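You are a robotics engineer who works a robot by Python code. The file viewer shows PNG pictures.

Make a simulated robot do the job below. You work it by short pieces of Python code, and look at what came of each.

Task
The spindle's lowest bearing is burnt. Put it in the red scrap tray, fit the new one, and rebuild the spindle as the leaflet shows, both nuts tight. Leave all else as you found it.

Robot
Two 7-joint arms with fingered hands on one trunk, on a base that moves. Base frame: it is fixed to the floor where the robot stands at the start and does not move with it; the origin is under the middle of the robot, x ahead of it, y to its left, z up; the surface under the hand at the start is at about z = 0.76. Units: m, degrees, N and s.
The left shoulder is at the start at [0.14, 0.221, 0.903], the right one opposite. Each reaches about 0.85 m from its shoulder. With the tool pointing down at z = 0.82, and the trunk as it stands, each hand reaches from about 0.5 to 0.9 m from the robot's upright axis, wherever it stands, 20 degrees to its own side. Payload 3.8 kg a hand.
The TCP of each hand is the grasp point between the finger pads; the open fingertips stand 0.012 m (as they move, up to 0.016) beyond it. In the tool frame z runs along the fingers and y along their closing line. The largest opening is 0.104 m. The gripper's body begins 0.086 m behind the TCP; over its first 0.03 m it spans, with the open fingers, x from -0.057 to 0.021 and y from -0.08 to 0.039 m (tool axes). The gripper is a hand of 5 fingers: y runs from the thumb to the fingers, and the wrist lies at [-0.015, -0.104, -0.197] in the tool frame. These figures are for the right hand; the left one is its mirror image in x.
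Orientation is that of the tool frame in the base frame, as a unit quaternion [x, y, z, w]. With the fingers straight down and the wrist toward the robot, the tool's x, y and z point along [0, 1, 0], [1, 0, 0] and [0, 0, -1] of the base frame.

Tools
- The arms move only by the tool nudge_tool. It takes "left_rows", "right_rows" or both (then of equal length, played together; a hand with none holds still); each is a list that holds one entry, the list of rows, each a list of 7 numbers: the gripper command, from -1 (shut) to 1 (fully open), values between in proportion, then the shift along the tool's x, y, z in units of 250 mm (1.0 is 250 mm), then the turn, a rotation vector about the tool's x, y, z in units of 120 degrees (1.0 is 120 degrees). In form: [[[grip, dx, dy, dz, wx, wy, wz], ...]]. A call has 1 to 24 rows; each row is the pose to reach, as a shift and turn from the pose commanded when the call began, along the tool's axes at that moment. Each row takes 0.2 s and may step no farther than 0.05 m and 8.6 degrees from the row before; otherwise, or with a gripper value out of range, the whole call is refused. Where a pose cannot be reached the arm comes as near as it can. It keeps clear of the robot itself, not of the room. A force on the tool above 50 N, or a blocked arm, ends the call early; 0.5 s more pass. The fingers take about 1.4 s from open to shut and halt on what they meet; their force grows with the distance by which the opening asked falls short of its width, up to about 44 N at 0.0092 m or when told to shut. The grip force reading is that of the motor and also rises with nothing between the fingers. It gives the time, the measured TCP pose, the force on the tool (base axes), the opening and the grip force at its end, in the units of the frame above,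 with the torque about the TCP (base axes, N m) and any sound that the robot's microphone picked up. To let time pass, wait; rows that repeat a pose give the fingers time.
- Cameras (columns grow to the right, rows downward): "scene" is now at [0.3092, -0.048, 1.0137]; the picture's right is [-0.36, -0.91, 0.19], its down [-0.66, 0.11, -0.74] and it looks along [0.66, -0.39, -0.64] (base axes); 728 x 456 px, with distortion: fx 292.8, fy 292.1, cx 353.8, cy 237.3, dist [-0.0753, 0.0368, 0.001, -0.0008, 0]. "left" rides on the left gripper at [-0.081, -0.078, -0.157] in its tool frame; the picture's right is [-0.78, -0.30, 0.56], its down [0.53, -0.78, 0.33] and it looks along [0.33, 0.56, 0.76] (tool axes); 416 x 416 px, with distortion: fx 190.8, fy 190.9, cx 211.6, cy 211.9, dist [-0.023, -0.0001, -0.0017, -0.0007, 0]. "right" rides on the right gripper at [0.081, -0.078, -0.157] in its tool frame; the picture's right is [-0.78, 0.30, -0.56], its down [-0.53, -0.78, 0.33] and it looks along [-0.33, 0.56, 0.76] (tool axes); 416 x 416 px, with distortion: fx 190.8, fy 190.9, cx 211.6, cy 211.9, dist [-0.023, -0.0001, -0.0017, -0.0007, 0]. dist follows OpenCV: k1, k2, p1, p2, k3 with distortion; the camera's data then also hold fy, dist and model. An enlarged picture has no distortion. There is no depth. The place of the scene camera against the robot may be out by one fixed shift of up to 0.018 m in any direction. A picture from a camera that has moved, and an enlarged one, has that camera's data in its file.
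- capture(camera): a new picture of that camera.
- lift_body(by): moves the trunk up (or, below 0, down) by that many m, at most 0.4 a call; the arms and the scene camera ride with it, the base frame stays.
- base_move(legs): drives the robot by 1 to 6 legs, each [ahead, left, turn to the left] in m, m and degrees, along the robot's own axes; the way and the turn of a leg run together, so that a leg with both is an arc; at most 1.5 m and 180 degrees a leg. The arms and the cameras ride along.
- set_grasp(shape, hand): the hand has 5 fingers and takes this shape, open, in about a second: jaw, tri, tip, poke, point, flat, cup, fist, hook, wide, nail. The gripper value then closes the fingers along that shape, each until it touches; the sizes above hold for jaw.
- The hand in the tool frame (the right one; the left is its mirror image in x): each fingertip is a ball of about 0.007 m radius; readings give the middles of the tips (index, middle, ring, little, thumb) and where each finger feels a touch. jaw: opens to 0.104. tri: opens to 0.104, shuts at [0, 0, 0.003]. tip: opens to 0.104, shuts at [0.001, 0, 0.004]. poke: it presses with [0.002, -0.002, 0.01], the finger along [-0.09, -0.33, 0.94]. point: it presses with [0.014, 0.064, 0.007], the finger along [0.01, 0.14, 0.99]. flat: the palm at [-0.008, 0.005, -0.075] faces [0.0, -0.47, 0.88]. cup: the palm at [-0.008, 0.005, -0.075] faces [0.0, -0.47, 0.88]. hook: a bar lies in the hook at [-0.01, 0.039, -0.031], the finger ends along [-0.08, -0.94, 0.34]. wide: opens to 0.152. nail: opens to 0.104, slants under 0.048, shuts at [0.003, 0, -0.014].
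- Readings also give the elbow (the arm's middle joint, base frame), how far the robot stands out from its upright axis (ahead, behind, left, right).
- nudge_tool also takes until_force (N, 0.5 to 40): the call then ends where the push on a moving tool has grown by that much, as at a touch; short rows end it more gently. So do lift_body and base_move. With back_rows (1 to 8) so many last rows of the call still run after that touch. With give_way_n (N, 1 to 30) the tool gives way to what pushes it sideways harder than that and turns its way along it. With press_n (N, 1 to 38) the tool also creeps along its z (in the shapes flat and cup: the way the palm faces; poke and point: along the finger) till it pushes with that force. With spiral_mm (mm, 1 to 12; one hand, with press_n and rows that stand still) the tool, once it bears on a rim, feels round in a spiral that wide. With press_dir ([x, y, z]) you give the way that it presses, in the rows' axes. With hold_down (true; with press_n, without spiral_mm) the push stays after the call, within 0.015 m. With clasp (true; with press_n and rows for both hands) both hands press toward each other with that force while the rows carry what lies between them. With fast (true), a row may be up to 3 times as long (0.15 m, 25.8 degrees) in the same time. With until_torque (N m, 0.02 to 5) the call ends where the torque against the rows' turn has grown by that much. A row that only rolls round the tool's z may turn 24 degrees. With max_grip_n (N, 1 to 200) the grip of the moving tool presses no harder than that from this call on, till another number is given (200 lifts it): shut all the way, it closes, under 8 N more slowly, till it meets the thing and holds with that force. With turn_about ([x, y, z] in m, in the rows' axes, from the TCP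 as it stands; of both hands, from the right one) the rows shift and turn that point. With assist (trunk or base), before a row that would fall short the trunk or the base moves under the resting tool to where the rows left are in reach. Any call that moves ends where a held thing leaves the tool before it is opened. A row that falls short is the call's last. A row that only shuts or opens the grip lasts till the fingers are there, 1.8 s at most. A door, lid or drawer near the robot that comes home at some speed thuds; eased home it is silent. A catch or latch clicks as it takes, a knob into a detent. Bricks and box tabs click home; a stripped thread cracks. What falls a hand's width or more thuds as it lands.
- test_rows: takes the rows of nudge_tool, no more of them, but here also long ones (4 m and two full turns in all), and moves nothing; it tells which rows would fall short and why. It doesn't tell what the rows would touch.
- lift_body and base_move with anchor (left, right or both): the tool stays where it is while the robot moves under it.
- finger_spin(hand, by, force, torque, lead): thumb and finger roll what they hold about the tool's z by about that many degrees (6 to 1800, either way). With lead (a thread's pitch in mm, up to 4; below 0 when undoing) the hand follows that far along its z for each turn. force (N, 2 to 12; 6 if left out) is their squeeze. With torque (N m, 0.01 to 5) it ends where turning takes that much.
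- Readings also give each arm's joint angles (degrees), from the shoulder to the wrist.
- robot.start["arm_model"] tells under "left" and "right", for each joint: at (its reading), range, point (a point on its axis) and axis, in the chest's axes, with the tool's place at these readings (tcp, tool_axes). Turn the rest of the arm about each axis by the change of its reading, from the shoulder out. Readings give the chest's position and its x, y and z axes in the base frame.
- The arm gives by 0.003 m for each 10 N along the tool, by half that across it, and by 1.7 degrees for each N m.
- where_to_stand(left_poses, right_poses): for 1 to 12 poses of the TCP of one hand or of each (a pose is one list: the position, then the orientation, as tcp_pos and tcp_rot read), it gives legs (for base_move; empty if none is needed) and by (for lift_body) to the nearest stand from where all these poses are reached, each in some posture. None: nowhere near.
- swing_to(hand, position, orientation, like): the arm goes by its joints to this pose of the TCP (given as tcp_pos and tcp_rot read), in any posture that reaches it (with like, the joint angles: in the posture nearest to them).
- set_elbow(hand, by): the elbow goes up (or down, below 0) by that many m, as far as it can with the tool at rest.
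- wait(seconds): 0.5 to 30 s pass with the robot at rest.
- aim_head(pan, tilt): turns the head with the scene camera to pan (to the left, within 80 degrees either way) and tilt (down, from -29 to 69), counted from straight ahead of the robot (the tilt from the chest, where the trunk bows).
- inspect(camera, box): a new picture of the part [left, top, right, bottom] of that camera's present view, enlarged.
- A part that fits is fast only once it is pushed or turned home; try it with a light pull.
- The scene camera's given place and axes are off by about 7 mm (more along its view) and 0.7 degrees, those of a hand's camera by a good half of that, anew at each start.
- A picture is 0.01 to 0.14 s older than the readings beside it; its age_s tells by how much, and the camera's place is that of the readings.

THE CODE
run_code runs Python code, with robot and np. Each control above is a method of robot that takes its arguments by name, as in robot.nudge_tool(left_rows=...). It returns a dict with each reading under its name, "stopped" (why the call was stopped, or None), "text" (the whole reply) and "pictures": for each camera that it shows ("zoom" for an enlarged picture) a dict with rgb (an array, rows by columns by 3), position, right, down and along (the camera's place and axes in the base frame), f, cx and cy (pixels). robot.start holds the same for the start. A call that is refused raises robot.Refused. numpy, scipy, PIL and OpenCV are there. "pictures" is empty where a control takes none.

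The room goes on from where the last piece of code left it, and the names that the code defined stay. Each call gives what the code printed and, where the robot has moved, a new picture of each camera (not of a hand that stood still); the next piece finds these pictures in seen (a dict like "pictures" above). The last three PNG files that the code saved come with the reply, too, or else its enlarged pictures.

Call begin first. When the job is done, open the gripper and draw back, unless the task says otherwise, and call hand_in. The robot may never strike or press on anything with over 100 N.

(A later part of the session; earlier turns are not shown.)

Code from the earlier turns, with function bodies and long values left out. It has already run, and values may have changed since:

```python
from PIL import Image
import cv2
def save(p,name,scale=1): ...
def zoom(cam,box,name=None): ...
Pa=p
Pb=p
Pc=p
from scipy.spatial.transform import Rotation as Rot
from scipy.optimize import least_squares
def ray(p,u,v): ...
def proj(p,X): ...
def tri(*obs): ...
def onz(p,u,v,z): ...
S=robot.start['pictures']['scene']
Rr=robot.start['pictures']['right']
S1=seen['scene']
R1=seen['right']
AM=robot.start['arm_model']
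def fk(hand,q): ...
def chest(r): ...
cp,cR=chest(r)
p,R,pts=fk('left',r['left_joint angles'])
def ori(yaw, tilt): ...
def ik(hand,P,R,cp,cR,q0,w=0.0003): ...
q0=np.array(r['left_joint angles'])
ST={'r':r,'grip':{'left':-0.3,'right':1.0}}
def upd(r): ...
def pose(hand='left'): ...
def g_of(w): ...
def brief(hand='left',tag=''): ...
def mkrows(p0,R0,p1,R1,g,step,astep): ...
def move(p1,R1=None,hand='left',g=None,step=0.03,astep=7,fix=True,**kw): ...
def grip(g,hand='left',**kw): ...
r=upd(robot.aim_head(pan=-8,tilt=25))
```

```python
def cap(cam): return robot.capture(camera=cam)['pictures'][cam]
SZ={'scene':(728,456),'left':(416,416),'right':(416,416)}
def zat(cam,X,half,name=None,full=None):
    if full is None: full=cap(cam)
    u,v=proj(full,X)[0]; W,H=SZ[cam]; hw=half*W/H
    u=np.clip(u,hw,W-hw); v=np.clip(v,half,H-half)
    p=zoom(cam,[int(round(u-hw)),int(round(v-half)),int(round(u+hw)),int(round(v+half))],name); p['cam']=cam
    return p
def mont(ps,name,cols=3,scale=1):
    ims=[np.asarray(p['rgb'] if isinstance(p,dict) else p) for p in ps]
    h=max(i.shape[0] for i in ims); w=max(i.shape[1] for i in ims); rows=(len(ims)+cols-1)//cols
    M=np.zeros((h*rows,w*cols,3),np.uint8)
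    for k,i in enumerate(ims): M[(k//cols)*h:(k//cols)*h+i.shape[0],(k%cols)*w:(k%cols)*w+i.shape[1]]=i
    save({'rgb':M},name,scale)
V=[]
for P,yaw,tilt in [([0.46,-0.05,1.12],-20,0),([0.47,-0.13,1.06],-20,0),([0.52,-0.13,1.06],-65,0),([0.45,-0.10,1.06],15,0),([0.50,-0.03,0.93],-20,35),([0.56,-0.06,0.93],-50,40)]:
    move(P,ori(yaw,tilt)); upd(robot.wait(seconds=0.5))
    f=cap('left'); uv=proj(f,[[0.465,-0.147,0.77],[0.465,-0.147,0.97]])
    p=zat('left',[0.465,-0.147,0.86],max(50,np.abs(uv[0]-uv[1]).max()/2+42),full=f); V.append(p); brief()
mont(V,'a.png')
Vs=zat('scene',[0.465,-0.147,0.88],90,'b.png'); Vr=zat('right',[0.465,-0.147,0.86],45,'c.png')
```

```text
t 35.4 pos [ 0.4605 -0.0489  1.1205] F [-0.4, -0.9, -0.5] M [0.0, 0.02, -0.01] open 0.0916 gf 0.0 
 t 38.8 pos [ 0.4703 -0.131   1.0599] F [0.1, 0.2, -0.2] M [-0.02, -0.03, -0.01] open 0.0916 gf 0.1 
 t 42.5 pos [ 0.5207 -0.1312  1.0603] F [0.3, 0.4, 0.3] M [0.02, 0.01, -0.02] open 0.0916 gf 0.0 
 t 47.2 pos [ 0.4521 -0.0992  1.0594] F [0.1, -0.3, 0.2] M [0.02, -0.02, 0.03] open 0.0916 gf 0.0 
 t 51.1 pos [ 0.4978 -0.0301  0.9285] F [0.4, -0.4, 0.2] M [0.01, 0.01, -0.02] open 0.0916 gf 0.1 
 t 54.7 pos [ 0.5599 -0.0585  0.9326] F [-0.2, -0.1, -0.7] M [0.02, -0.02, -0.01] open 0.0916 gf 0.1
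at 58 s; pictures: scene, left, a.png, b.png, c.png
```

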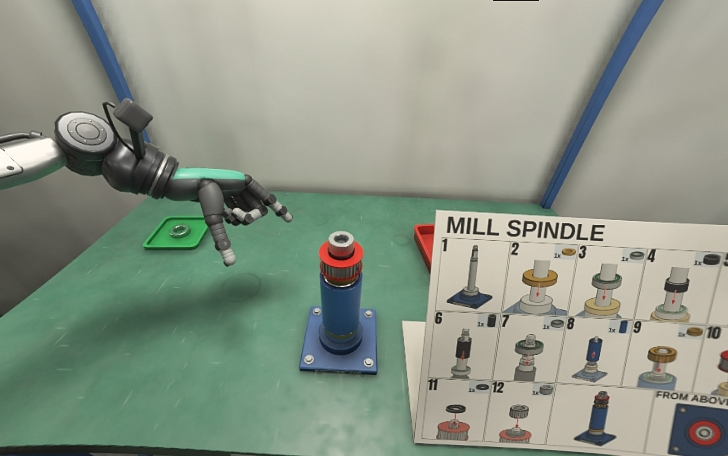

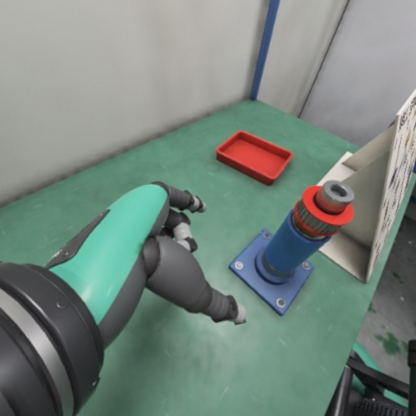

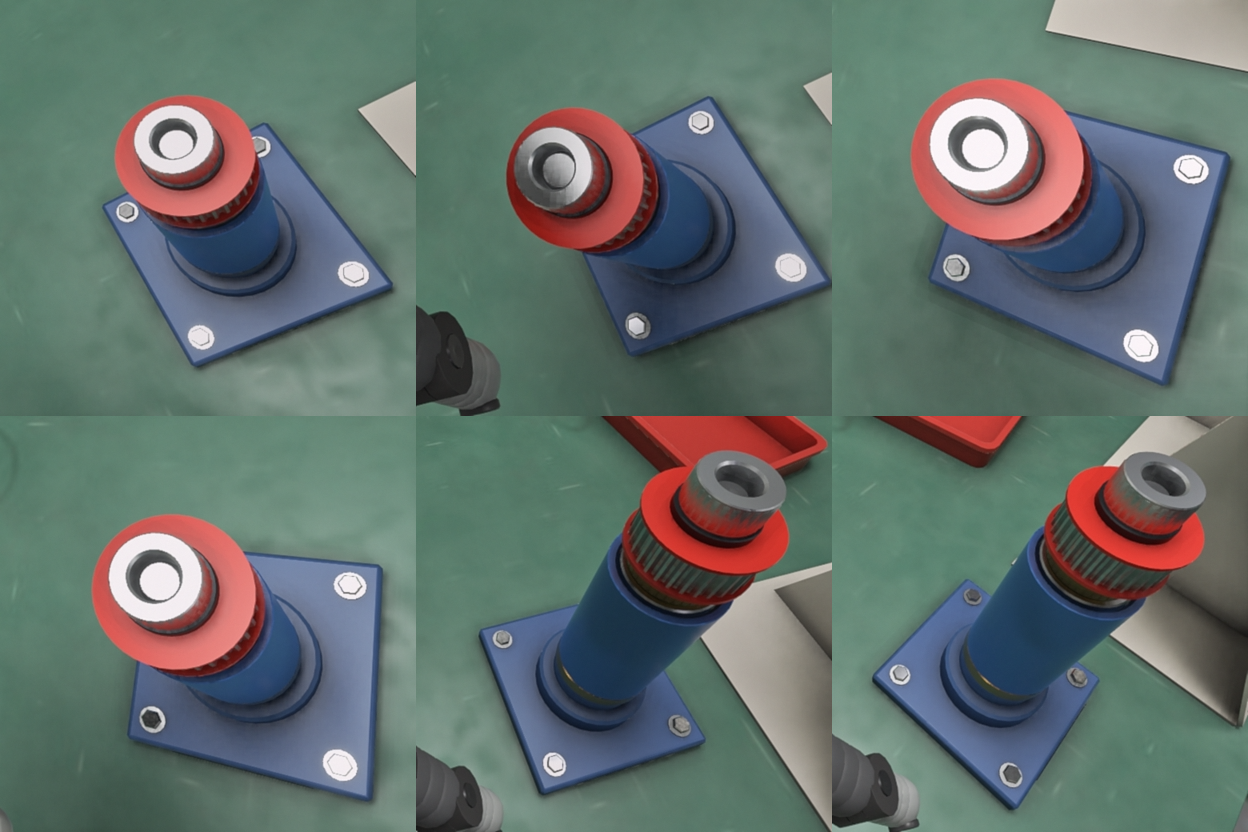

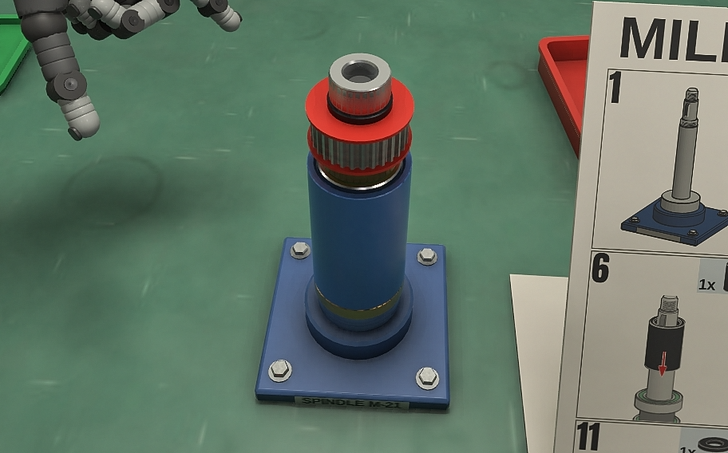

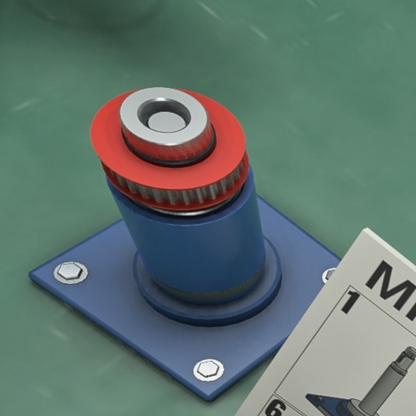

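```python
Pa['cam']=Pb['cam']='scene';Pc['cam']='right'
obs=[(V[0],[(174,139),(127,211),(200,336),(353,272),(259,145)]),
(V[1],[(136,167),(284,121),(374,267),(221,325)]),
(V[2],[(148,144),(358,168),(308,344),(123,267)]),
(V[3],[(155,160),(348,168),(339,347),(151,302)]),
(V[4],[(323,64),(86,221),(139,346),(265,307)]),
(V[5],[(332,65),(140,179),(68,256),(180,356),(247,259)]),
(Vs,[(359,69),(300,247),(427,253),(280,367),(428,375)]),
(Vr,[(163,114),(69,269),(208,367)]),
(Pa,[(405,53)]),(Pb,[(193,303),(523,340),(502,104),(241,67)]),(Pc,[(232,79),(89,225),(200,352),(349,267)])]
def model(x):
    cx,cy,zt,zb,a,s=x[:6]
    return np.array([[cx,cy,zt]]+[[cx+s*np.cos(a+k*np.pi/2),cy+s*np.sin(a+k*np.pi/2),zb] for k in range(4)])
x0=np.r_[0.464,-0.147,0.966,0.778,np.radians(-21+45),0.064,np.zeros(21)]
IDX={'left':6,'right':12,'scene':18}
def corr(p,x,cam=None):
    cam=cam or p['cam']; c=x[IDX[cam]:IDX[cam]+6]
    Rc=np.array([p['right'],p['down'],p['along']]).T
    R2=Rc@Rot.from_rotvec(c[:3]).as_matrix(); q=dict(p)
    q['position']=np.array(p['position'])+Rc@c[3:]+(x[24:27] if cam=='scene' else 0)
    q['right'],q['down'],q['along']=R2.T
    return q
O=[]
for p,uvs in obs:
    pr=proj(p,model(x0)); 
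    for uv in uvs:
        cand=np.linalg.norm(pr-uv,axis=1)
        k=0 if (uv==uvs[0] and p is not Pb) else 1+int(np.argmin(cand[1:]))
        O.append((p,k,np.array(uv,float)))
def res(x):
    M=model(x); out=[]
    for p,k,uv in O: out+=list((proj(corr(p,x),M[k])[0]-uv)/1.0)
    for cam,sr,st in [('left',0.006,0.003),('right',0.006,0.003),('scene',0.01,0.005)]:
        c=x[IDX[cam]:IDX[cam]+6]; out+=list(c[:3]/sr)+list(c[3:]/st)
    out+=list(x[24:27]/0.01)
    return np.array(out)
s=least_squares(res,x0,x_scale=0.01); CAL=s.x
print(CAL[:6],np.degrees(CAL[4])-45); print(CAL[6:24].reshape(3,6),CAL[24:]); print(res(CAL)[:2*len(O)].round(1)); print(np.sqrt(np.diag(np.linalg.inv(s.jac.T@s.jac)))[:6])
```

```text
[ 0.4621 -0.1525  0.9758  0.7746  0.4026  0.0649] -21.935050385384834
[[ 0.0025  0.0062  0.0013 -0.0023 -0.0021 -0.0018]
 [-0.0004  0.0038 -0.0033  0.0006 -0.0033  0.0021]
 [-0.0079 -0.0014  0.0008  0.0052  0.005   0.0025]] [-0.0034 -0.0036 -0.0061]
[ 1.9  0.1  0.3 -0.3  1.5  0.3  1.4  0.7 -0.9  0.3 -0.4  0.6 -1.5  0.3 -1.6 -0.6 -1.6  0.1 -0.9 -0.9 -0.5 -0.8 -0.7 -0.2 -0.3 -1.  -0.1 -1.9  1.3
 -1.3  0.1 -0.5 -0.1 -0.9 -0.3  1.2  0.3  1.3 -0.5  1.9 -0.7  1.9  0.3 -0.7  2.1 -0.   1.4  0.9  0.8  1.4  0.1  0.8  0.3  1.2  0.1 -0.3  0.3  0.2
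 -0.7 -0.1 -0.7 -0.2  0.3  0.5  0.4  0.6  0.2  0.3 -0.1 -0.3  0.2  0.5 -0.1 -0.2 -0.7 -0.4  1.2  0.2  0.3 -0.1 -1.5 -0.8 -0.  -0.6  0.2 -0.3]
[0.0002 0.0002 0.0005 0.0005 0.0026 0.0002]
at 58 s; pictures: none, as the robot has not moved
```

```python
AX=CAL[:2].copy()
from PIL import ImageDraw
def cc(p,cam=None): return corr(p,CAL,cam)
def rect(p,c,z0,z1,hw=0.04,res=0.0001,cam=None,grid=True):
    q=cc(p,cam); c=np.array(c[:2]); d=c-q['position'][:2]; d/=np.linalg.norm(d); rt=np.array([d[1],-d[0]])
    us=np.arange(-hw,hw,res); zs=np.arange(z1,z0,-res)
    U,Z=np.meshgrid(us,zs); X=np.stack([c[0]+U*rt[0],c[1]+U*rt[1],Z],-1).reshape(-1,3)
    uv=proj(q,X).reshape(*U.shape,2).astype(np.float32)
    im=Image.fromarray(cv2.remap(np.asarray(p['rgb']),uv[...,0],uv[...,1],cv2.INTER_CUBIC)); D=ImageDraw.Draw(im,'RGBA')
    if grid:
        for z in np.arange(np.ceil(z0/0.005)*0.005,z1,0.005):
            y=(z1-z)/res; big=round(z/0.005)%2==0
            D.line([0,y,im.width if big else 25,y],fill=(255,255,0,70 if big else 200)); 
            if big: D.text((2,y-11),'%.3f'%z,fill=(255,255,0,255))
        for u in np.arange(np.ceil(-hw/0.01)*0.01,hw,0.01):
            x=(u+hw)/res; D.line([x,0,x,im.height],fill=(0,255,255,130 if abs(u)<1e-6 else 60)); D.text((x+2,0),'%d'%round(u*1000),fill=(0,255,255,255))
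    return np.asarray(im)
save({'rgb':rect(Pa,AX,0.89,0.99)},'a.png')
mont([rect(Vs,AX,0.75,0.99,0.05,0.0002),rect(V[4],AX,0.75,0.99,0.05,0.0002)],'b.png',2)
```

```text
at 58 s; pictures: a.png, b.png
```

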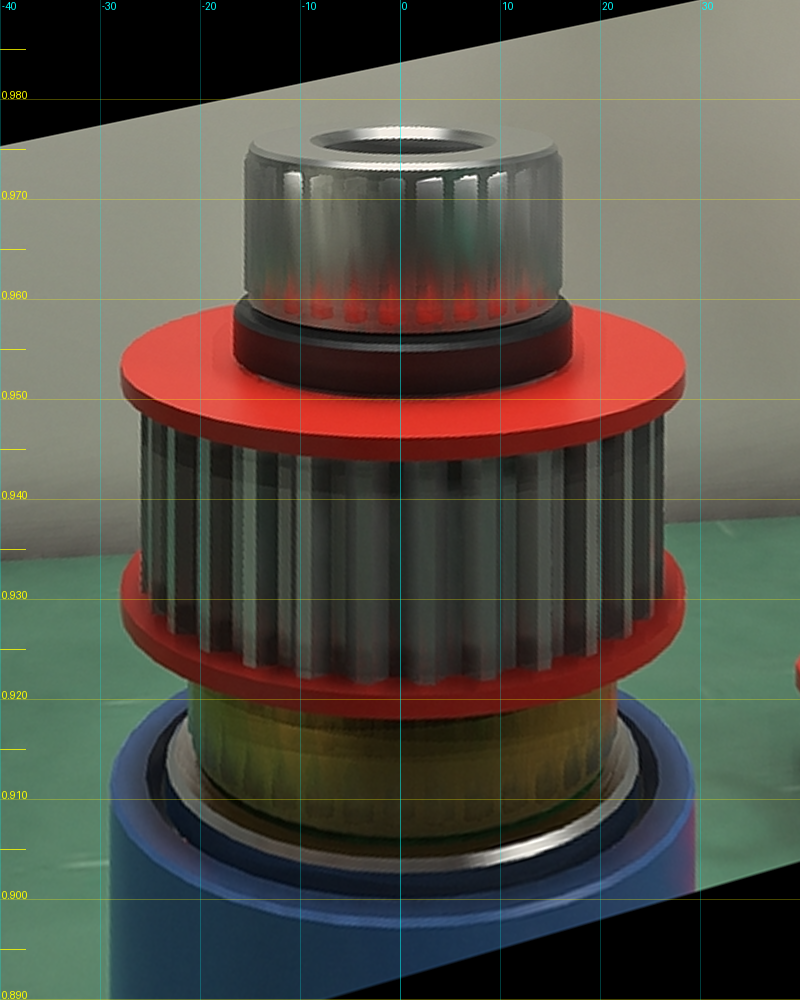

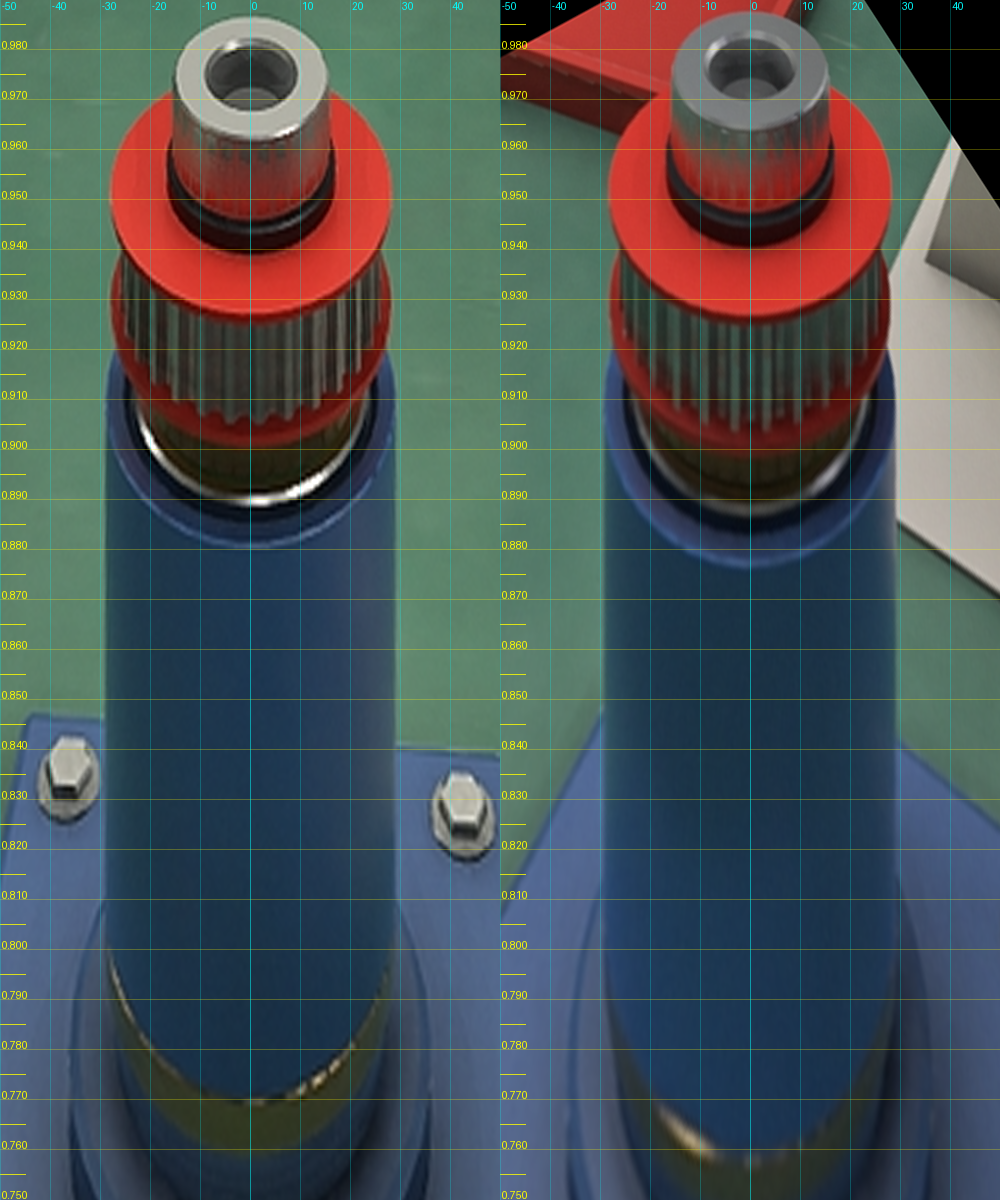

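```python
def goto(p1,R1=None,hand='left',tol=0.0004,n=3,**kw):
    r=move(p1,R1,hand,**kw)
    if r['stopped']: return r
    if R1 is None: R1=pose(hand)[1]
    for i in range(n):
        p0,R0=pose(hand)
        if np.linalg.norm(p0-p1)<tol and np.degrees(Rot.from_matrix(R0.T@R1).magnitude())<0.3: break
        r=move(p1,R1,hand)
        if r['stopped']: break
    return r
def A(z,d=(0,0)): return np.array([AX[0]+d[0],AX[1]+d[1],z])
YAW=-22
move([0.54,-0.04,1.04],ori(-35,20))
goto(A(1.02),ori(YAW,0),g=g_of(0.056)); brief()
goto(A(0.9705),ori(YAW,0),step=0.015); brief(); print(ST['r']['left_fingertips'])
p=zat('scene',A(0.97),45,'a.png'); p2=zat('left',A(0.965),50); p3=zat('right',A(0.965),35); mont([p2,p3],'b.png',2)
```

```text
t 66.2 pos [ 0.4617 -0.1527  1.019 ] F [-0.9, 0.5, -0.3] M [-0.01, -0.01, -0.01] open 0.0553 gf 0.1 
 t 69.0 pos [ 0.4627 -0.1541  0.9698] F [0.0, 0.1, 0.6] M [0.0, 0.0, -0.01] open 0.0553 gf 0.0 
[[0.0002, 0.0356, 0.0043], [0.0089, -0.0036, -0.0471], [0.0247, -0.0062, -0.0552], [0.0361, -0.0073, -0.0615], [0.0001, -0.0359, 0.0031]]
at 69 s; pictures: scene, left, a.png, b.png
```

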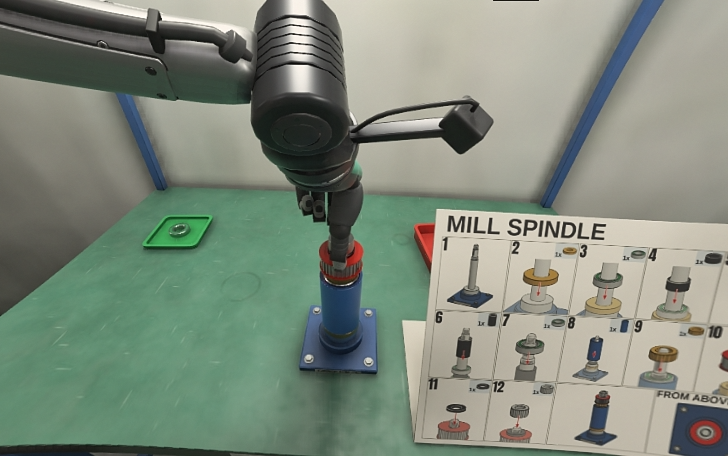

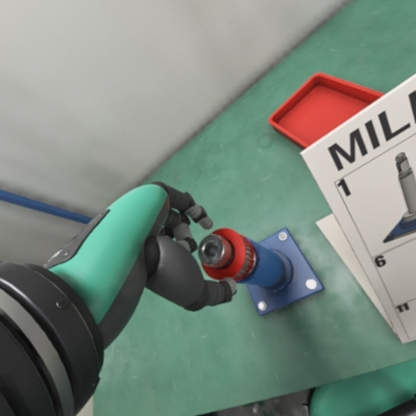

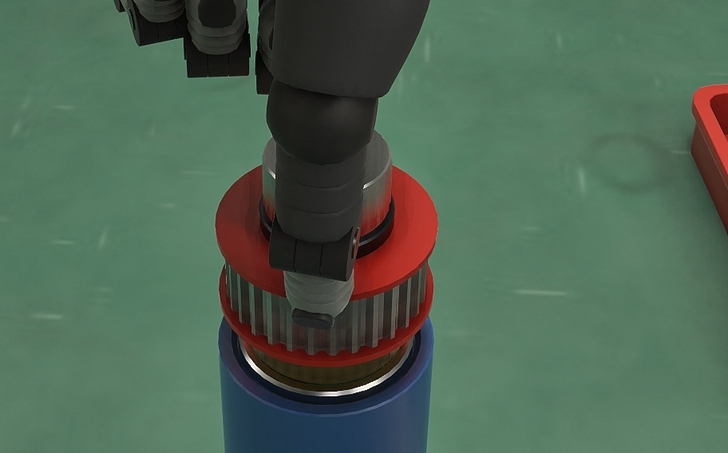

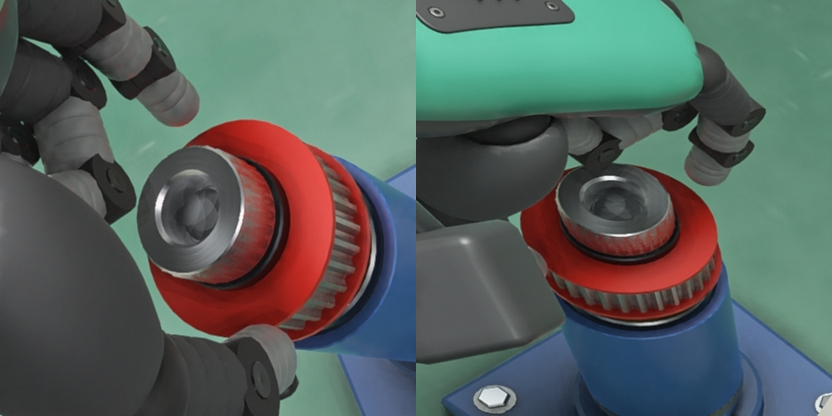

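```python
def raw(d,w=(0,0,0),hand='left',n=1,hold=0,**kw):
    # shift d in base axes, turn w (deg, base axes), relative to commanded pose
    p0,R0=pose(hand); d=R0.T@np.array(d,float); w=R0.T@np.array(w,float); g=ST['grip'][hand]
    rows=[[float(x) for x in [g,*(d*k/n/0.25),*(w*k/n/120)]] for k in range(1,n+1)]; rows+=[rows[-1]]*hold
    return upd(robot.nudge_tool(**{hand+'_rows':[rows]},**kw))
def perr(P,R,hand='left'):
    p0,R0=pose(hand); return ((p0-P)*1000).round(1),np.degrees(Rot.from_matrix(R0@R.T).as_rotvec()).round(2)
T=A(0.9705);RT=ori(YAW,0)
upd(robot.wait(seconds=0.5)); print(perr(T,RT))
raw([0,0,0.02]); print('up20',perr(T,RT)); upd(robot.wait(seconds=0.5)); print(perr(T,RT))
for d in [[0,0.001,0],[0,0.001,0],[0,0.001,0],[0,-0.001,0],[0,-0.001,0],[0,-0.001,0],[0,0,0],[0.001,0,0],[0.001,0,0],[-0.001,0,0],[-0.001,0,0]]:
    raw(d); a=perr(T,RT); t=ST['r']['clock']; upd(robot.wait(seconds=0.5)); print(d,t,a,perr(T,RT))
```

```text
(array([ 0.4, -1.6, -0.8]), array([-0.13,  0.19, -0.02]))
up20 (array([ 1.4, -2.8, 20.1]), array([-0.19,  0.29, -0.02]))
(array([ 1.2, -2.8, 20.5]), array([-0.29,  0.22, -0.02]))
[0, 0.001, 0] 71.3 (array([ 0.5,  1.2, 19.6]), array([-0.29,  0.22, -0.02])) (array([ 0.6,  1.3, 19.6]), array([-0.29,  0.22, -0.02]))
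[0, 0.001, 0] 72.3 (array([ 0.3,  2. , 19.5]), array([-0.13,  0.19, -0.02])) (array([ 0.3,  2. , 19.6]), array([-0.29,  0.22, -0.02]))
[0, 0.001, 0] 73.3 (array([ 1. ,  1.9, 20.3]), array([-0.13,  0.19, -0.02])) (array([ 1. ,  2. , 20.2]), array([-0.26,  0.38, -0.02]))
[0, -0.001, 0] 74.1 (array([ 1.1,  2. , 20.2]), array([-0.26,  0.38, -0.02])) (array([ 1.1,  2. , 20.3]), array([-0.26,  0.38, -0.02]))
[0, -0.001, 0] 75.2 (array([-0.5, -0.4, 20.1]), array([-0.19,  0.29, -0.02])) (array([-0.5, -0.4, 20. ]), array([-0.26,  0.38, -0.02]))
[0, -0.001, 0] 76.3 (array([ 1.9, -0.4, 20.8]), array([-0.26,  0.38, -0.02])) (array([ 1.8, -0.5, 20.8]), array([-0.26,  0.38, -0.02]))
[0, 0, 0] 77.1 (array([ 1.8, -0.5, 20.8]), array([-0.26,  0.38, -0.02])) (array([ 1.8, -0.4, 20.8]), array([-0.26,  0.38, -0.02]))
[0.001, 0, 0] 78.1 (array([ 1.9,  0.7, 21.7]), array([-0.26,  0.38, -0.02])) (array([ 1.8,  0.7, 21.8]), array([-0.26,  0.38, -0.02]))
[0.001, 0, 0] 79.1 (array([ 1.9, -1.2, 21.1]), array([-0.26,  0.38, -0.02])) (array([ 1.7, -1.2, 21. ]), array([-0.26,  0.38, -0.02]))
[-0.001, 0, 0] 80.1 (array([ 2.2,  0.1, 21.7]), array([-0.13,  0.19, -0.17])) (array([ 2.4,  0.1, 21.8]), array([-0.13,  0.19, -0.02]))
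[-0.001, 0, 0] 80.9 (array([ 2.4,  0.1, 21.8]), array([-0.13,  0.19, -0.02])) (array([ 2.4,  0.1, 21.8]), array([-0.13,  0.19, -0.02]))
at 81 s; pictures: scene, left
```

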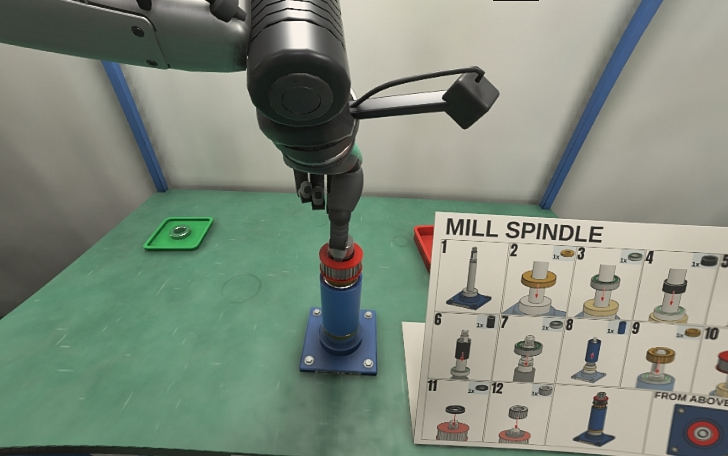

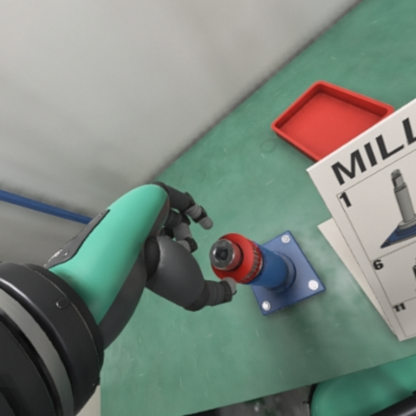

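```python
box=[180,195,280,295]
def nutpos(p,tmpl):
    g=cv2.cvtColor(np.asarray(p['rgb']),cv2.COLOR_RGB2GRAY)
    m=cv2.matchTemplate(g,tmpl,cv2.TM_CCOEFF_NORMED); _,v,_,(x,y)=cv2.minMaxLoc(m)
    dx=(m[y,x-1]-m[y,x+1])/(2*(m[y,x-1]-2*m[y,x]+m[y,x+1])); dy=(m[y-1,x]-m[y+1,x])/(2*(m[y-1,x]-2*m[y,x]+m[y+1,x]))
    return np.array([x+dx,y+dy])
p0=zoom('left',box,'a.png'); p0['cam']='left'
u0=proj(cc(p0),A(0.9755))[0]; iu=u0.astype(int)
tm=cv2.cvtColor(np.asarray(p0['rgb']),cv2.COLOR_RGB2GRAY)[iu[1]-45:iu[1]+45,iu[0]-45:iu[0]+45]
b0=nutpos(p0,tm); cum=np.zeros(3); P0=pose()[0]
for d in [[0,0.001,0],[0,0.001,0],[0,0.001,0],[0,-0.001,0],[0,-0.001,0],[0,-0.001,0],[0,0,0],[0.001,0,0],[0.001,0,0],[-0.001,0,0],[-0.001,0,0],[-0.001,0,0],[0,0.0005,0],[0,0.0005,0]]:
    raw(d); cum+=d; upd(robot.wait(seconds=0.5)); p=zoom('left',box)
    uv=u0+nutpos(p,tm)-b0; X=onz(cc(p0),*uv,0.9755)
    print('cmd',cum[:2]*1000,'seen',((AX-X[:2])*1000).round(2),'read',((pose()[0]-P0)*1000).round(1), 'cam',((p['position']-p0['position'])*1000).round(1))
```

```text
cmd [0. 1.] seen [-0.74  1.23] read [-2.7  1.  -0.9] cam [-0.2  1.5  0.1]
cmd [0. 2.] seen [-0.81  1.23] read [-2.8  1.  -0.9] cam [-0.2  1.4  0. ]
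cmd [0. 3.] seen [-1.44  2.26] read [-1.8  1.6 -1.5] cam [-0.5  3.2 -0.9]
cmd [0. 2.] seen [-1.21  1.2 ] read [-1.9  1.3 -1.6] cam [-1.1  1.2  0.8]
cmd [0. 1.] seen [-1.22  0.91] read [-1.7  1.1 -2. ] cam [-0.9  1.1  0.4]
cmd [0. 0.] seen [-1.29 -0.71] read [-2.2 -0.5 -1.3] cam [-0.7 -0.9  0. ]
cmd [0. 0.] seen [-1.32 -0.53] read [-2.2 -0.4 -1.3] cam [-0.7 -0.9  0. ]
cmd [1. 0.] seen [-0.35 -1.24] read [ 0.5 -1.2 -1.4] cam [-1.1 -1.2 -0.1]
cmd [2. 0.] seen [ 0.73 -0.61] read [ 0.5  0.  -1.7] cam [ 0.4 -1.7 -0.6]
cmd [1. 0.] seen [ 0.25 -0.22] read [-0.6 -0.6 -0.9] cam [ 0.5 -1.4  0.6]
cmd [0. 0.] seen [-0.68 -0.12] read [-1.2 -1.2 -1.1] cam [ 0.6 -0.6 -0.3]
cmd [-1.  0.] seen [-1.48 -0.65] read [-1.3 -1.6  0.2] cam [-2.4 -0.2 -0.6]
cmd [-1.   0.5] seen [-2.13  0.37] read [-2.5  0.  -0.6] cam [-1.6 -1.1 -0.7]
cmd [-1.  1.] seen [-2.72  1.42] read [-2.8  1.1 -0.9] cam [-2.   0.8 -0.3]
at 95 s; pictures: scene, a.png
```

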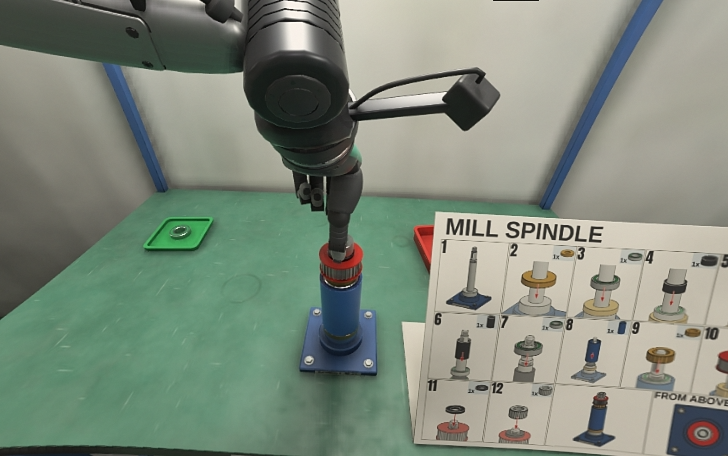

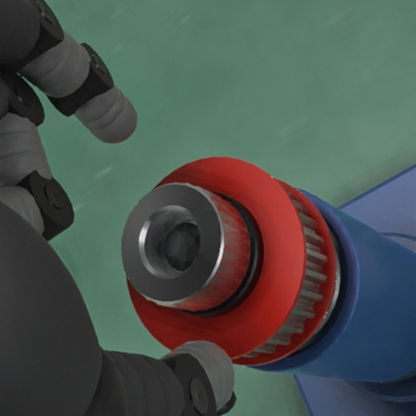

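```python
CMD={h:pose(h) for h in ['left','right']}
CMD['left']=(A(0.9905,(0.0002,0.0002)),ori(YAW,0))
def sync(hand='left'): CMD[hand]=pose(hand)
def blend(hand,k=0.25):
    p,R=pose(hand); pc,Rc=CMD[hand]
    if np.linalg.norm(ST['r'][hand+'_force'])>4.5: return
    if np.linalg.norm(p-pc)>0.004: print('!! cmd/meas differ',((p-pc)*1000).round(1)); k=1
    w=Rot.from_matrix(R@Rc.T).as_rotvec()
    if np.linalg.norm(w)>0.03: print('!! rot differs',np.degrees(w).round(1)); k=1
    CMD[hand]=(pc+k*(p-pc),Rot.from_rotvec(k*w).as_matrix()@Rc)
def move(p1,R1=None,hand='left',g=None,step=0.03,astep=7,k=0.25,**kw):
    if g is not None: ST['grip'][hand]=g
    g=ST['grip'][hand]; p1=np.array(p1,float)
    if R1 is None: R1=CMD[hand][1]
    for it in range(12):
        p0,R0=CMD[hand]
        n,d,w=mkrows(p0,R0,p1,R1,g,step,astep); m=min(n,24)
        rows=[[float(x) for x in [g,*(d*j/n/0.25),*(np.degrees(w)*j/n/120)]] for j in range(1,m+1)]
        r=upd(robot.nudge_tool(**{hand+'_rows':[rows]},**kw))
        if r['stopped']:
            print('stopped:',r['stopped']); sync(hand); return r
        CMD[hand]=(p0+R0@d*m/n,R0@Rot.from_rotvec(w*m/n).as_matrix())
        if 'press_n' in kw or 'give_way_n' in kw: sync(hand)
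        else: blend(hand,k)
        if n<=24: break
    return r
def rel(d,hand='left',**kw): return move(CMD[hand][0]+np.array(d,float),hand=hand,**kw)
def tips(hand='left'):
    t=np.array(ST['r'][hand+'_fingertips']); return t[0],t[4]
def fmean(hand='left',s=0.6):
    r=upd(robot.wait(seconds=s)); return np.array(r[hand+'_force']),np.array(r[hand+'_moment'])
move(A(0.9705),ori(YAW,0),step=0.01); brief()
r=grip(-1,max_grip_n=10); print(r['text'][:900]); print(fmean())
p2=zat('left',A(0.965),50); p3=zat('right',A(0.965),35); mont([p2,p3],'b.png',2)
```

```text
t 96.2 pos [ 0.4608 -0.152   0.9719] F [0.2, 0.3, -0.2] M [0.02, -0.01, -0.02] open 0.0554 gf 0.1 
clock: 98.7
left_tcp_pos: [0.4609, -0.1524, 0.9716]
left_tcp_rot: [0.829, 0.559, -0.003, 0.0]
left_force: [-1.4, -0.4, -0.3]
left_mean force: [-0.31, 0.06, -0.13]
left_moment: [0.01, -0.01, -0.01]
left_opening: 0.0273
left_grasp_force: 9.7
left_shape: tip
left_fingertips: [[-0.0001, 0.0229, 0.0042], [0.0085, -0.0044, -0.0531], [0.0237, -0.0078, -0.0599], [0.0357, -0.0067, -0.0666], [0.0001, -0.0183, 0.0031]]
left_touch: [[0.0006, 0.0181, 0.0045], -, -, -, [0.0007, -0.0118, 0.0031]]
left_joint angles: [131.0, 21.6, -101.5, 110.8, 77.5, -73.0, 83.1]
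left_elbow: [0.3781, 0.2285, 1.2075]
right_tcp_pos: [0.2983, -0.4106, 1.2929]
right_tcp_rot: [0.777, 0.63, 0.002, 0.001]
right_force: [-0.1, 0.1, 0.0]
right_mean force: [0.07, 0.05, 0.03]
right_moment: [-0.01, -0.04, 0.0]
right_opening: 0.1037
right_grasp_force: 0.1
right_shape: jaw
right_fingertips: [[0.0058, 0.058, 0.003], [-0.0113, 0.0595, 0
(array([-0.6,  0. ,  0.2]), array([0.04, 0.02, 0.05]))
at 99 s; pictures: scene, left, b.png
```

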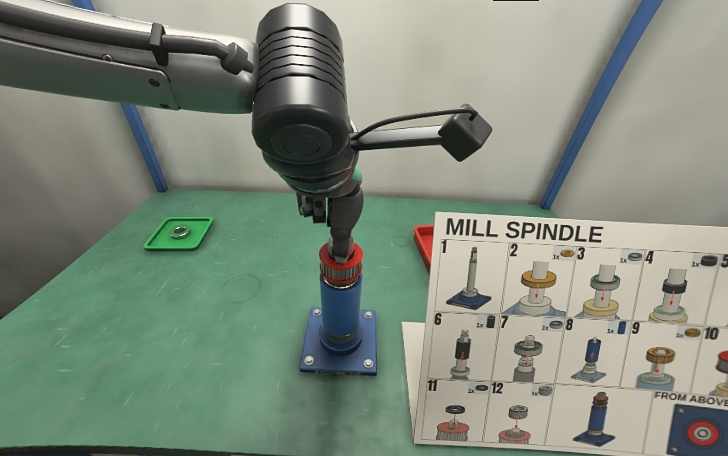

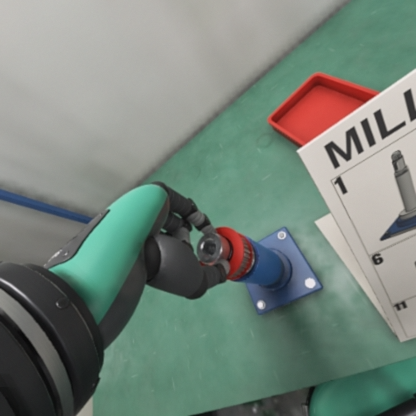

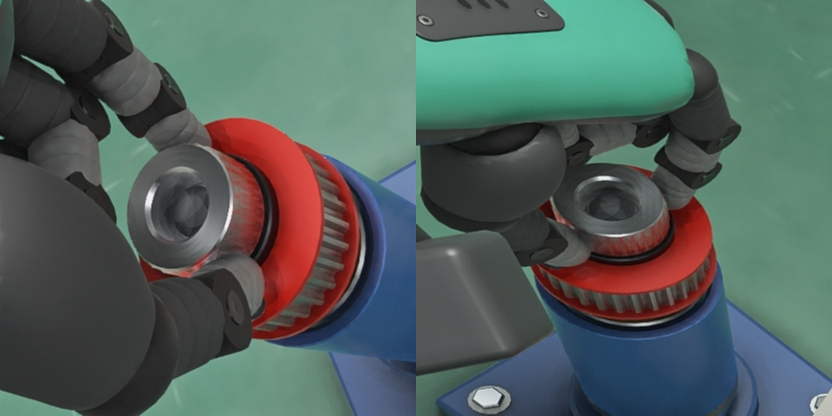

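```python
Fv=np.array([np.cos(np.radians(YAW)),np.sin(np.radians(YAW)),0]); Lv=np.array([-Fv[1],Fv[0],0]); Zv=np.array([0,0,1.])
grip(g_of(0.042),max_grip_n=200)
move(A(0.9705)+0.0012*Fv); brief()
r=upd(robot.finger_spin(hand='left',by=-360,force=8,torque=1.5,lead=-2)); print(r['text'][:1100]); print({k:v for k,v in r.items() if k not in robot.start})
p2=zat('left',A(0.965),50); p3=zat('right',A(0.965),35); mont([p2,p3],'b.png',2)
```

```text
t 101.5 pos [ 0.4635 -0.1525  0.9708] F [0.7, 0.5, 0.1] M [-0.01, 0.04, 0.0] open 0.0437 gf 0.0 
clock: 139.0
left_tcp_pos: [0.4698, -0.1698, 0.9728]
left_tcp_rot: [0.667, 0.745, -0.009, 0.006]
left_force: [-0.6, -1.6, 0.0]
left_mean force: [-0.92, -2.3, 0.26]
left_moment: [0.01, -0.01, 0.02]
left_opening: 0.0
left_grasp_force: 3.9
left_shape: tip
left_fingertips: [[-0.0023, 0.0008, 0.003], [0.0088, -0.0039, -0.0533], [0.0244, -0.0063, -0.0609], [0.0366, -0.0073, -0.0669], [-0.0013, -0.0094, 0.0034]]
left_joint angles: [124.2, 9.8, -95.6, 98.8, 75.2, -94.2, 105.8]
left_elbow: [0.3894, 0.1676, 1.1884]
right_tcp_pos: [0.2966, -0.411, 1.2944]
right_tcp_rot: [0.777, 0.63, 0.002, 0.001]
right_force: [0.7, 0.7, -0.4]
right_mean force: [0.09, 0.16, 0.05]
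right_moment: [0.01, 0.0, 0.01]
right_opening: 0.1037
right_grasp_force: 0.0
right_shape: jaw
right_fingertips: [[0.0058, 0.058, 0.003], [-0.0113, 0.0595, 0.0043], [-0.0278, 0.0588, -0.0003], [-0.043, 0.0572, -0.0186], [0.0003, -0.0591, 0.002]]
right_joint angles: [25.5, 124.1, 37.4, 92.0, 121.3, -96.5, 21.9]
right_elbow: [-0.0412, -0.4553, 1.2603]
trunk travel left (down, up): [-0.167, 0.289]
robot x, y, heading: [0.0005, -0.0028, -11
{'left_mean force': [-0.92, -2.3, 0.26], 'right_mean force': [0.09, 0.16, 0.05], 'fingers rolled': -203.0, 'strokes': 5}
at 139 s; pictures: scene, left, b.png
```

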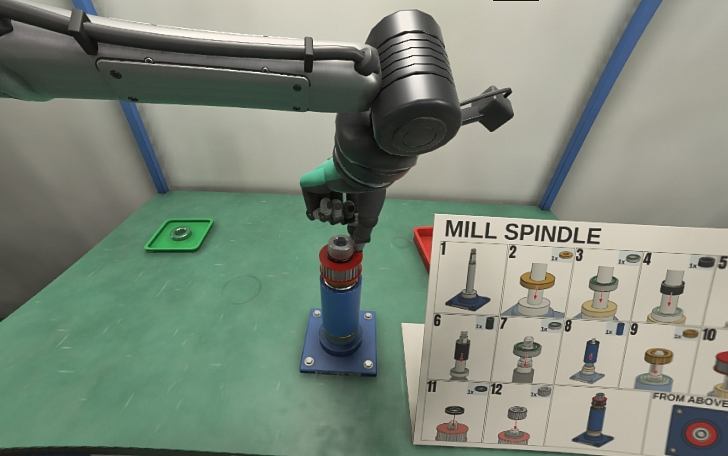

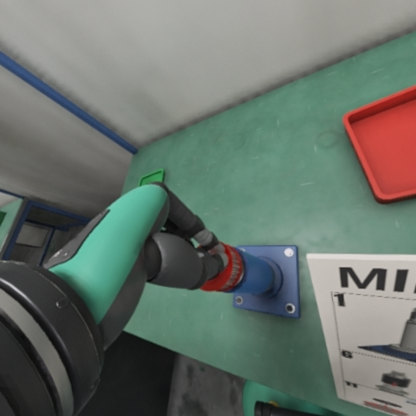

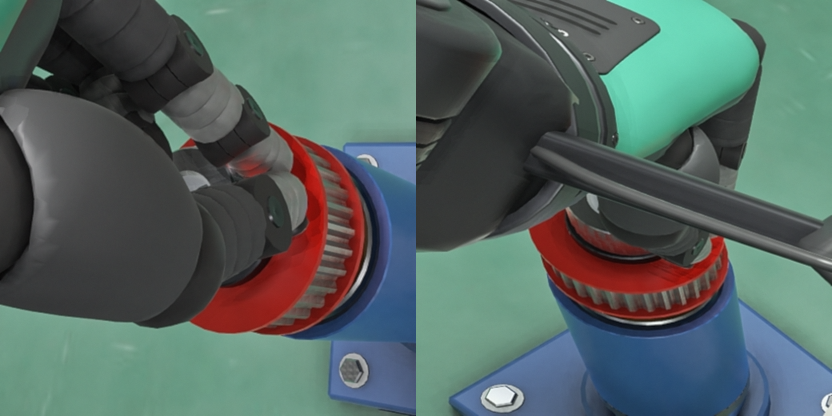

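```python
print(r['stopped']); print(r['text'][1100:])
sync()
grip(g_of(0.06)); sync(); rel([0,0,0.05]); move(A(1.03)+0.08*Lv,ori(YAW,20))
p=zat('scene',A(0.965),30,'a.png'); save({'rgb':rect(p,AX,0.93,0.995)},'b.png')
```

```text
the grip shut on nothing
.7]
stands out: [0.539, 0.343, 0.329, 0.529]
chest position: [0.0323, -0.0077, 1.0905]
chest axes: [[0.9551, -0.2017, -0.2172], [0.2067, 0.9784, 0.0003], [0.2124, -0.0452, 0.9761]]
head pan, tilt: [-7.9, 25.0]
fingers rolled: -203.0
strokes: 5
stopped: the grip shut on nothing
at 142 s; pictures: scene, left, a.png, b.png
```

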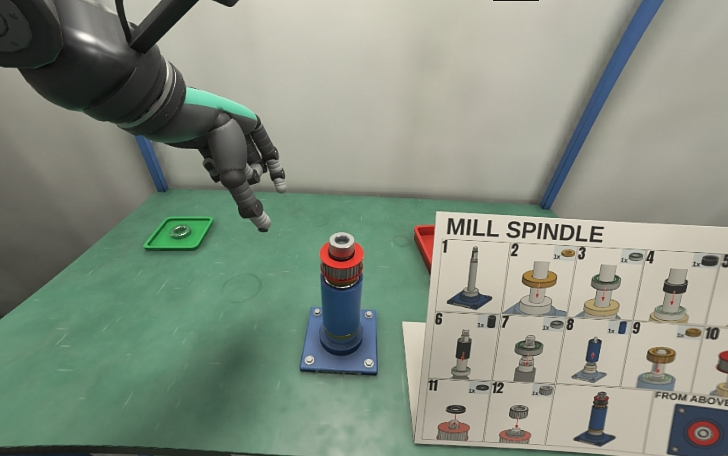

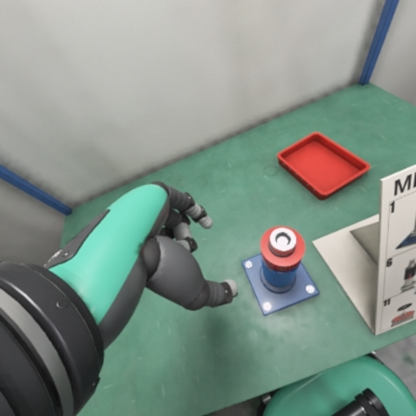

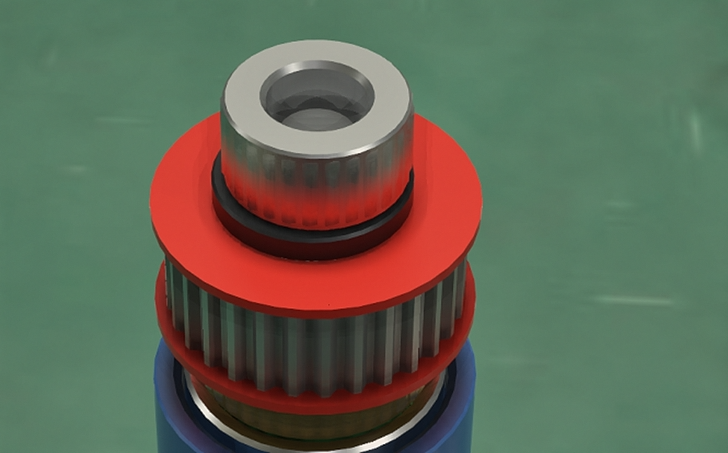

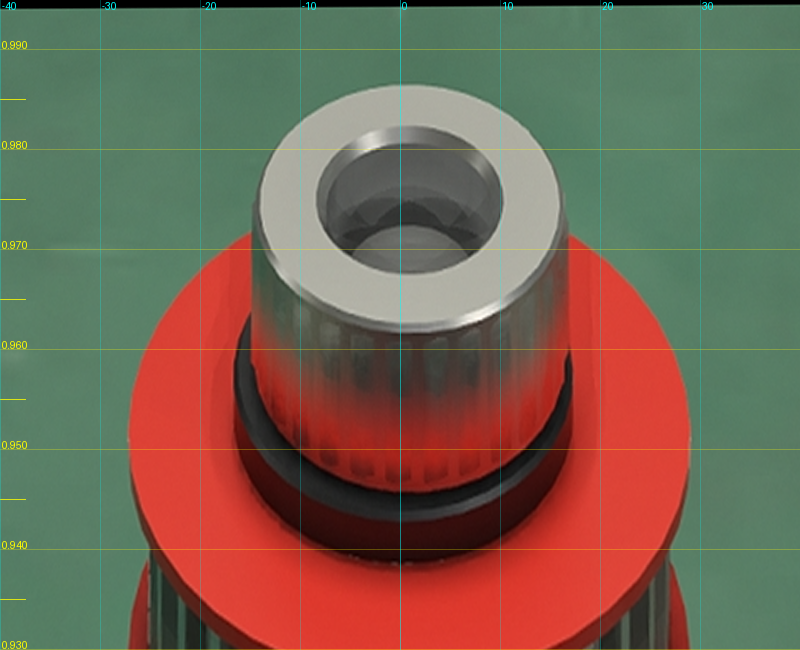

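```python
upd(robot.set_grasp(shape='tri',hand='left')); ST['grip']['left']=g_of(0.056)
C0=0.001*Fv
move(A(1.02)+C0,ori(-50,0)); move(A(0.9705)+C0,step=0.012); brief()
r=grip(-1,max_grip_n=25); print(r['left_fingertips'],r.get('left_touch')); print(fmean()); brief()
for k in range(1,9):
    r=move(A(0.9705)+C0,ori(-50+4*k,0),k=0); brief(tag=str(4*k)); print('   ',r.get('left_touch'))
    if r['stopped']: break
```

```text
t 147.1 pos [ 0.462  -0.154   0.9701] F [0.9, -0.1, 0.2] M [-0.02, -0.01, 0.01] open 0.0554 gf 0.1 
[[-0.0086, 0.0161, 0.004], [0.0091, 0.0182, 0.0035], [0.0245, -0.0077, -0.0579], [0.0357, -0.0079, -0.0633], [-0.0002, -0.0208, 0.0035]] [[-0.0053, 0.0129, 0.0036], [0.0075, 0.013, 0.0039], None, None, [0.0014, -0.0164, 0.0025]]
(array([-1.2, -2.5,  0.2]), array([-0.04, -0.02, -0.04]))
 t 149.6 pos [ 0.4621 -0.1537  0.9701] F [-1.2, -2.5, 0.2] M [-0.04, -0.02, -0.04] open 0.0206 gf 18.6 
4 t 150.3 pos [ 0.4617 -0.1542  0.9702] F [-3.4, -2.4, 0.3] M [-0.07, 0.01, -0.09] open 0.0194 gf 25.4 
    [[-0.0058, 0.0123, 0.0042], [0.009, 0.0147, 0.0038], None, None, [0.002, -0.0154, 0.0024]]
8 t 150.8 pos [ 0.462  -0.1558  0.9693] F [-3.5, -3.5, 0.7] M [-0.01, -0.05, -0.19] open 0.019 gf 24.9 
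    [[-0.0062, 0.0113, 0.0041], [0.0093, 0.015, 0.0041], None, None, [0.0032, -0.0152, 0.0032]]
12 t 151.5 pos [ 0.4622 -0.156   0.9694] F [-3.3, -4.6, -0.6] M [-0.06, -0.02, -0.25] open 0.019 gf 25.0 
    [[-0.0067, 0.011, 0.005], [0.0089, 0.0145, 0.0045], None, None, [0.0028, -0.0149, 0.0024]]
16 t 152.3 pos [ 0.462  -0.1538  0.971 ] F [-2.7, -3.8, 0.4] M [-0.04, 0.02, -0.26] open 0.0186 gf 25.4 
    [[-0.0077, 0.0107, 0.0037], [0.0075, 0.0151, 0.004], None, None, [0.0024, -0.0153, 0.0012]]
20 t 153.0 pos [ 0.462  -0.1537  0.9711] F [-1.3, -4.5, -0.5] M [-0.03, -0.01, -0.3] open 0.0186 gf 24.6 
    [[-0.0073, 0.0103, 0.004], [0.0069, 0.0144, 0.0034], None, None, [0.0026, -0.0151, 0.0021]]
24 t 153.7 pos [ 0.4621 -0.1534  0.9715] F [-1.7, -5.4, -0.6] M [-0.07, 0.03, -0.23] open 0.0181 gf 25.4 
    [[-0.0085, 0.0106, 0.0044], [0.0064, 0.0152, 0.0038], None, None, [0.0001, -0.0146, 0.003]]
28 t 154.5 pos [ 0.4681 -0.158   0.9719] F [10.9, -16.5, 0.8] M [0.02, -0.02, -0.03] open 0.0106 gf 25.0 
    [None, [0.0075, 0.0089, 0.0029], None, None, [-0.0104, 0.0029, 0.0006]]
32 t 155.2 pos [ 0.4687 -0.16    0.9714] F [13.8, -18.7, -0.1] M [-0.05, -0.1, -0.16] open 0.0055 gf 24.9 
    [[-0.0053, 0.0063, 0.004], [0.0087, 0.0087, 0.0039], None, None, None]
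at 155 s; pictures: scene, right, left
```

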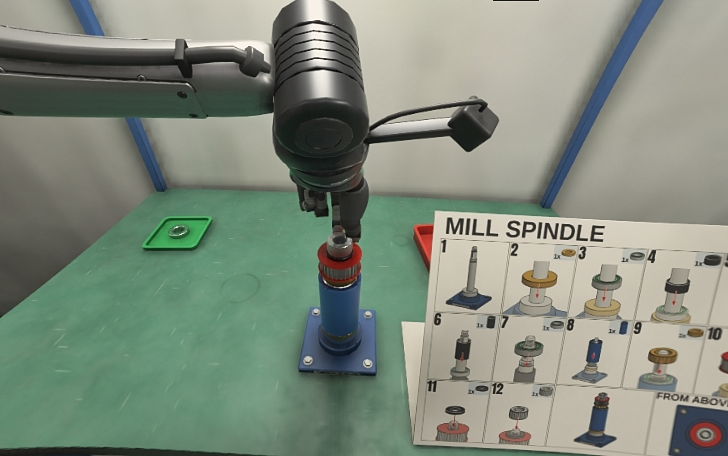

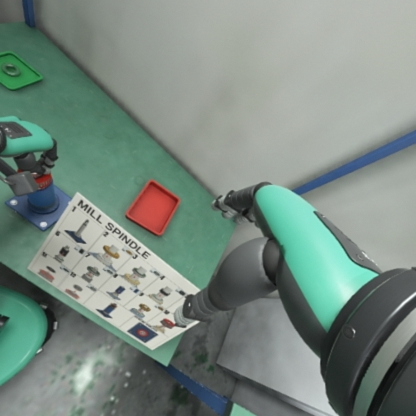

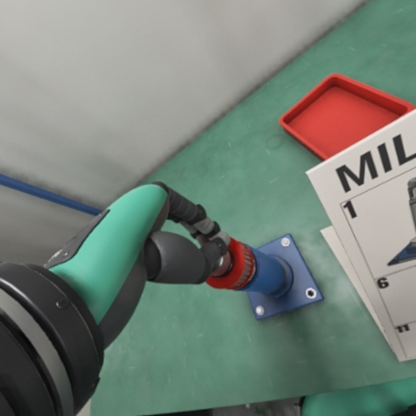

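```python
grip(g_of(0.056),max_grip_n=200); brief()
move(A(0.9705)+C0,ori(-50,0)); brief()
r=grip(-1); print(r['left_fingertips'],r.get('left_touch')); print(fmean()); brief()
box=[185,222,255,292]
ims=[zoom('left',box)]
for k in range(1,6):
    r=move(A(0.9705)+C0,ori(-50+4*k,0),k=0); brief(tag=str(4*k)); print('   ',r.get('left_touch'),tips())
    ims.append(zoom('left',box))
    if r['stopped'] or np.linalg.norm(r['left_force'])>14: break
mont(ims,'a.png')
```

```text
t 158.2 pos [ 0.4837 -0.167   0.9811] F [25.8, -28.4, 10.4] M [-0.17, 0.1, 0.45] open 0.0583 gf 0.0 
 t 159.7 pos [ 0.4649 -0.1695  0.9739] F [8.0, -40.8, 1.3] M [0.17, 0.08, 0.02] open 0.0534 gf 0.0 
[[-0.0101, 0.0183, 0.0059], [0.009, 0.0146, 0.0037], [0.0247, -0.0069, -0.0562], [0.0348, -0.009, -0.0622], [-0.0092, 0.0128, -0.0049]] [None, None, None, None, [-0.0049, 0.0089, -0.0013]]
(array([  5.8, -18.2,   3. ]), array([-0.07, -0.03, -0.11]))
 t 162.4 pos [ 0.4656 -0.1606  0.9754] F [5.8, -18.2, 3.0] M [-0.07, -0.03, -0.11] open 0.0022 gf 43.6 
stopped: stopped in row 1 (left hand): the held thing left the tool; the commanded pose is now the measured one
4 t 163.2 pos [ 0.4688 -0.161   0.9734] F [6.6, -14.0, -2.6] M [-0.05, 0.0, -0.06] open 0.0002 gf 44.4 STOP stopped in row 1 (left hand): the held thing left the tool; the commanded pose is now the measured one
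    [[-0.0071, 0.0033, 0.0016], [0.0077, 0.0101, -0.0022], None, None, None] (array([-0.0101,  0.0054,  0.0026]), array([-0.0017,  0.0206, -0.0096]))
at 163 s; pictures: scene, left, a.png
```

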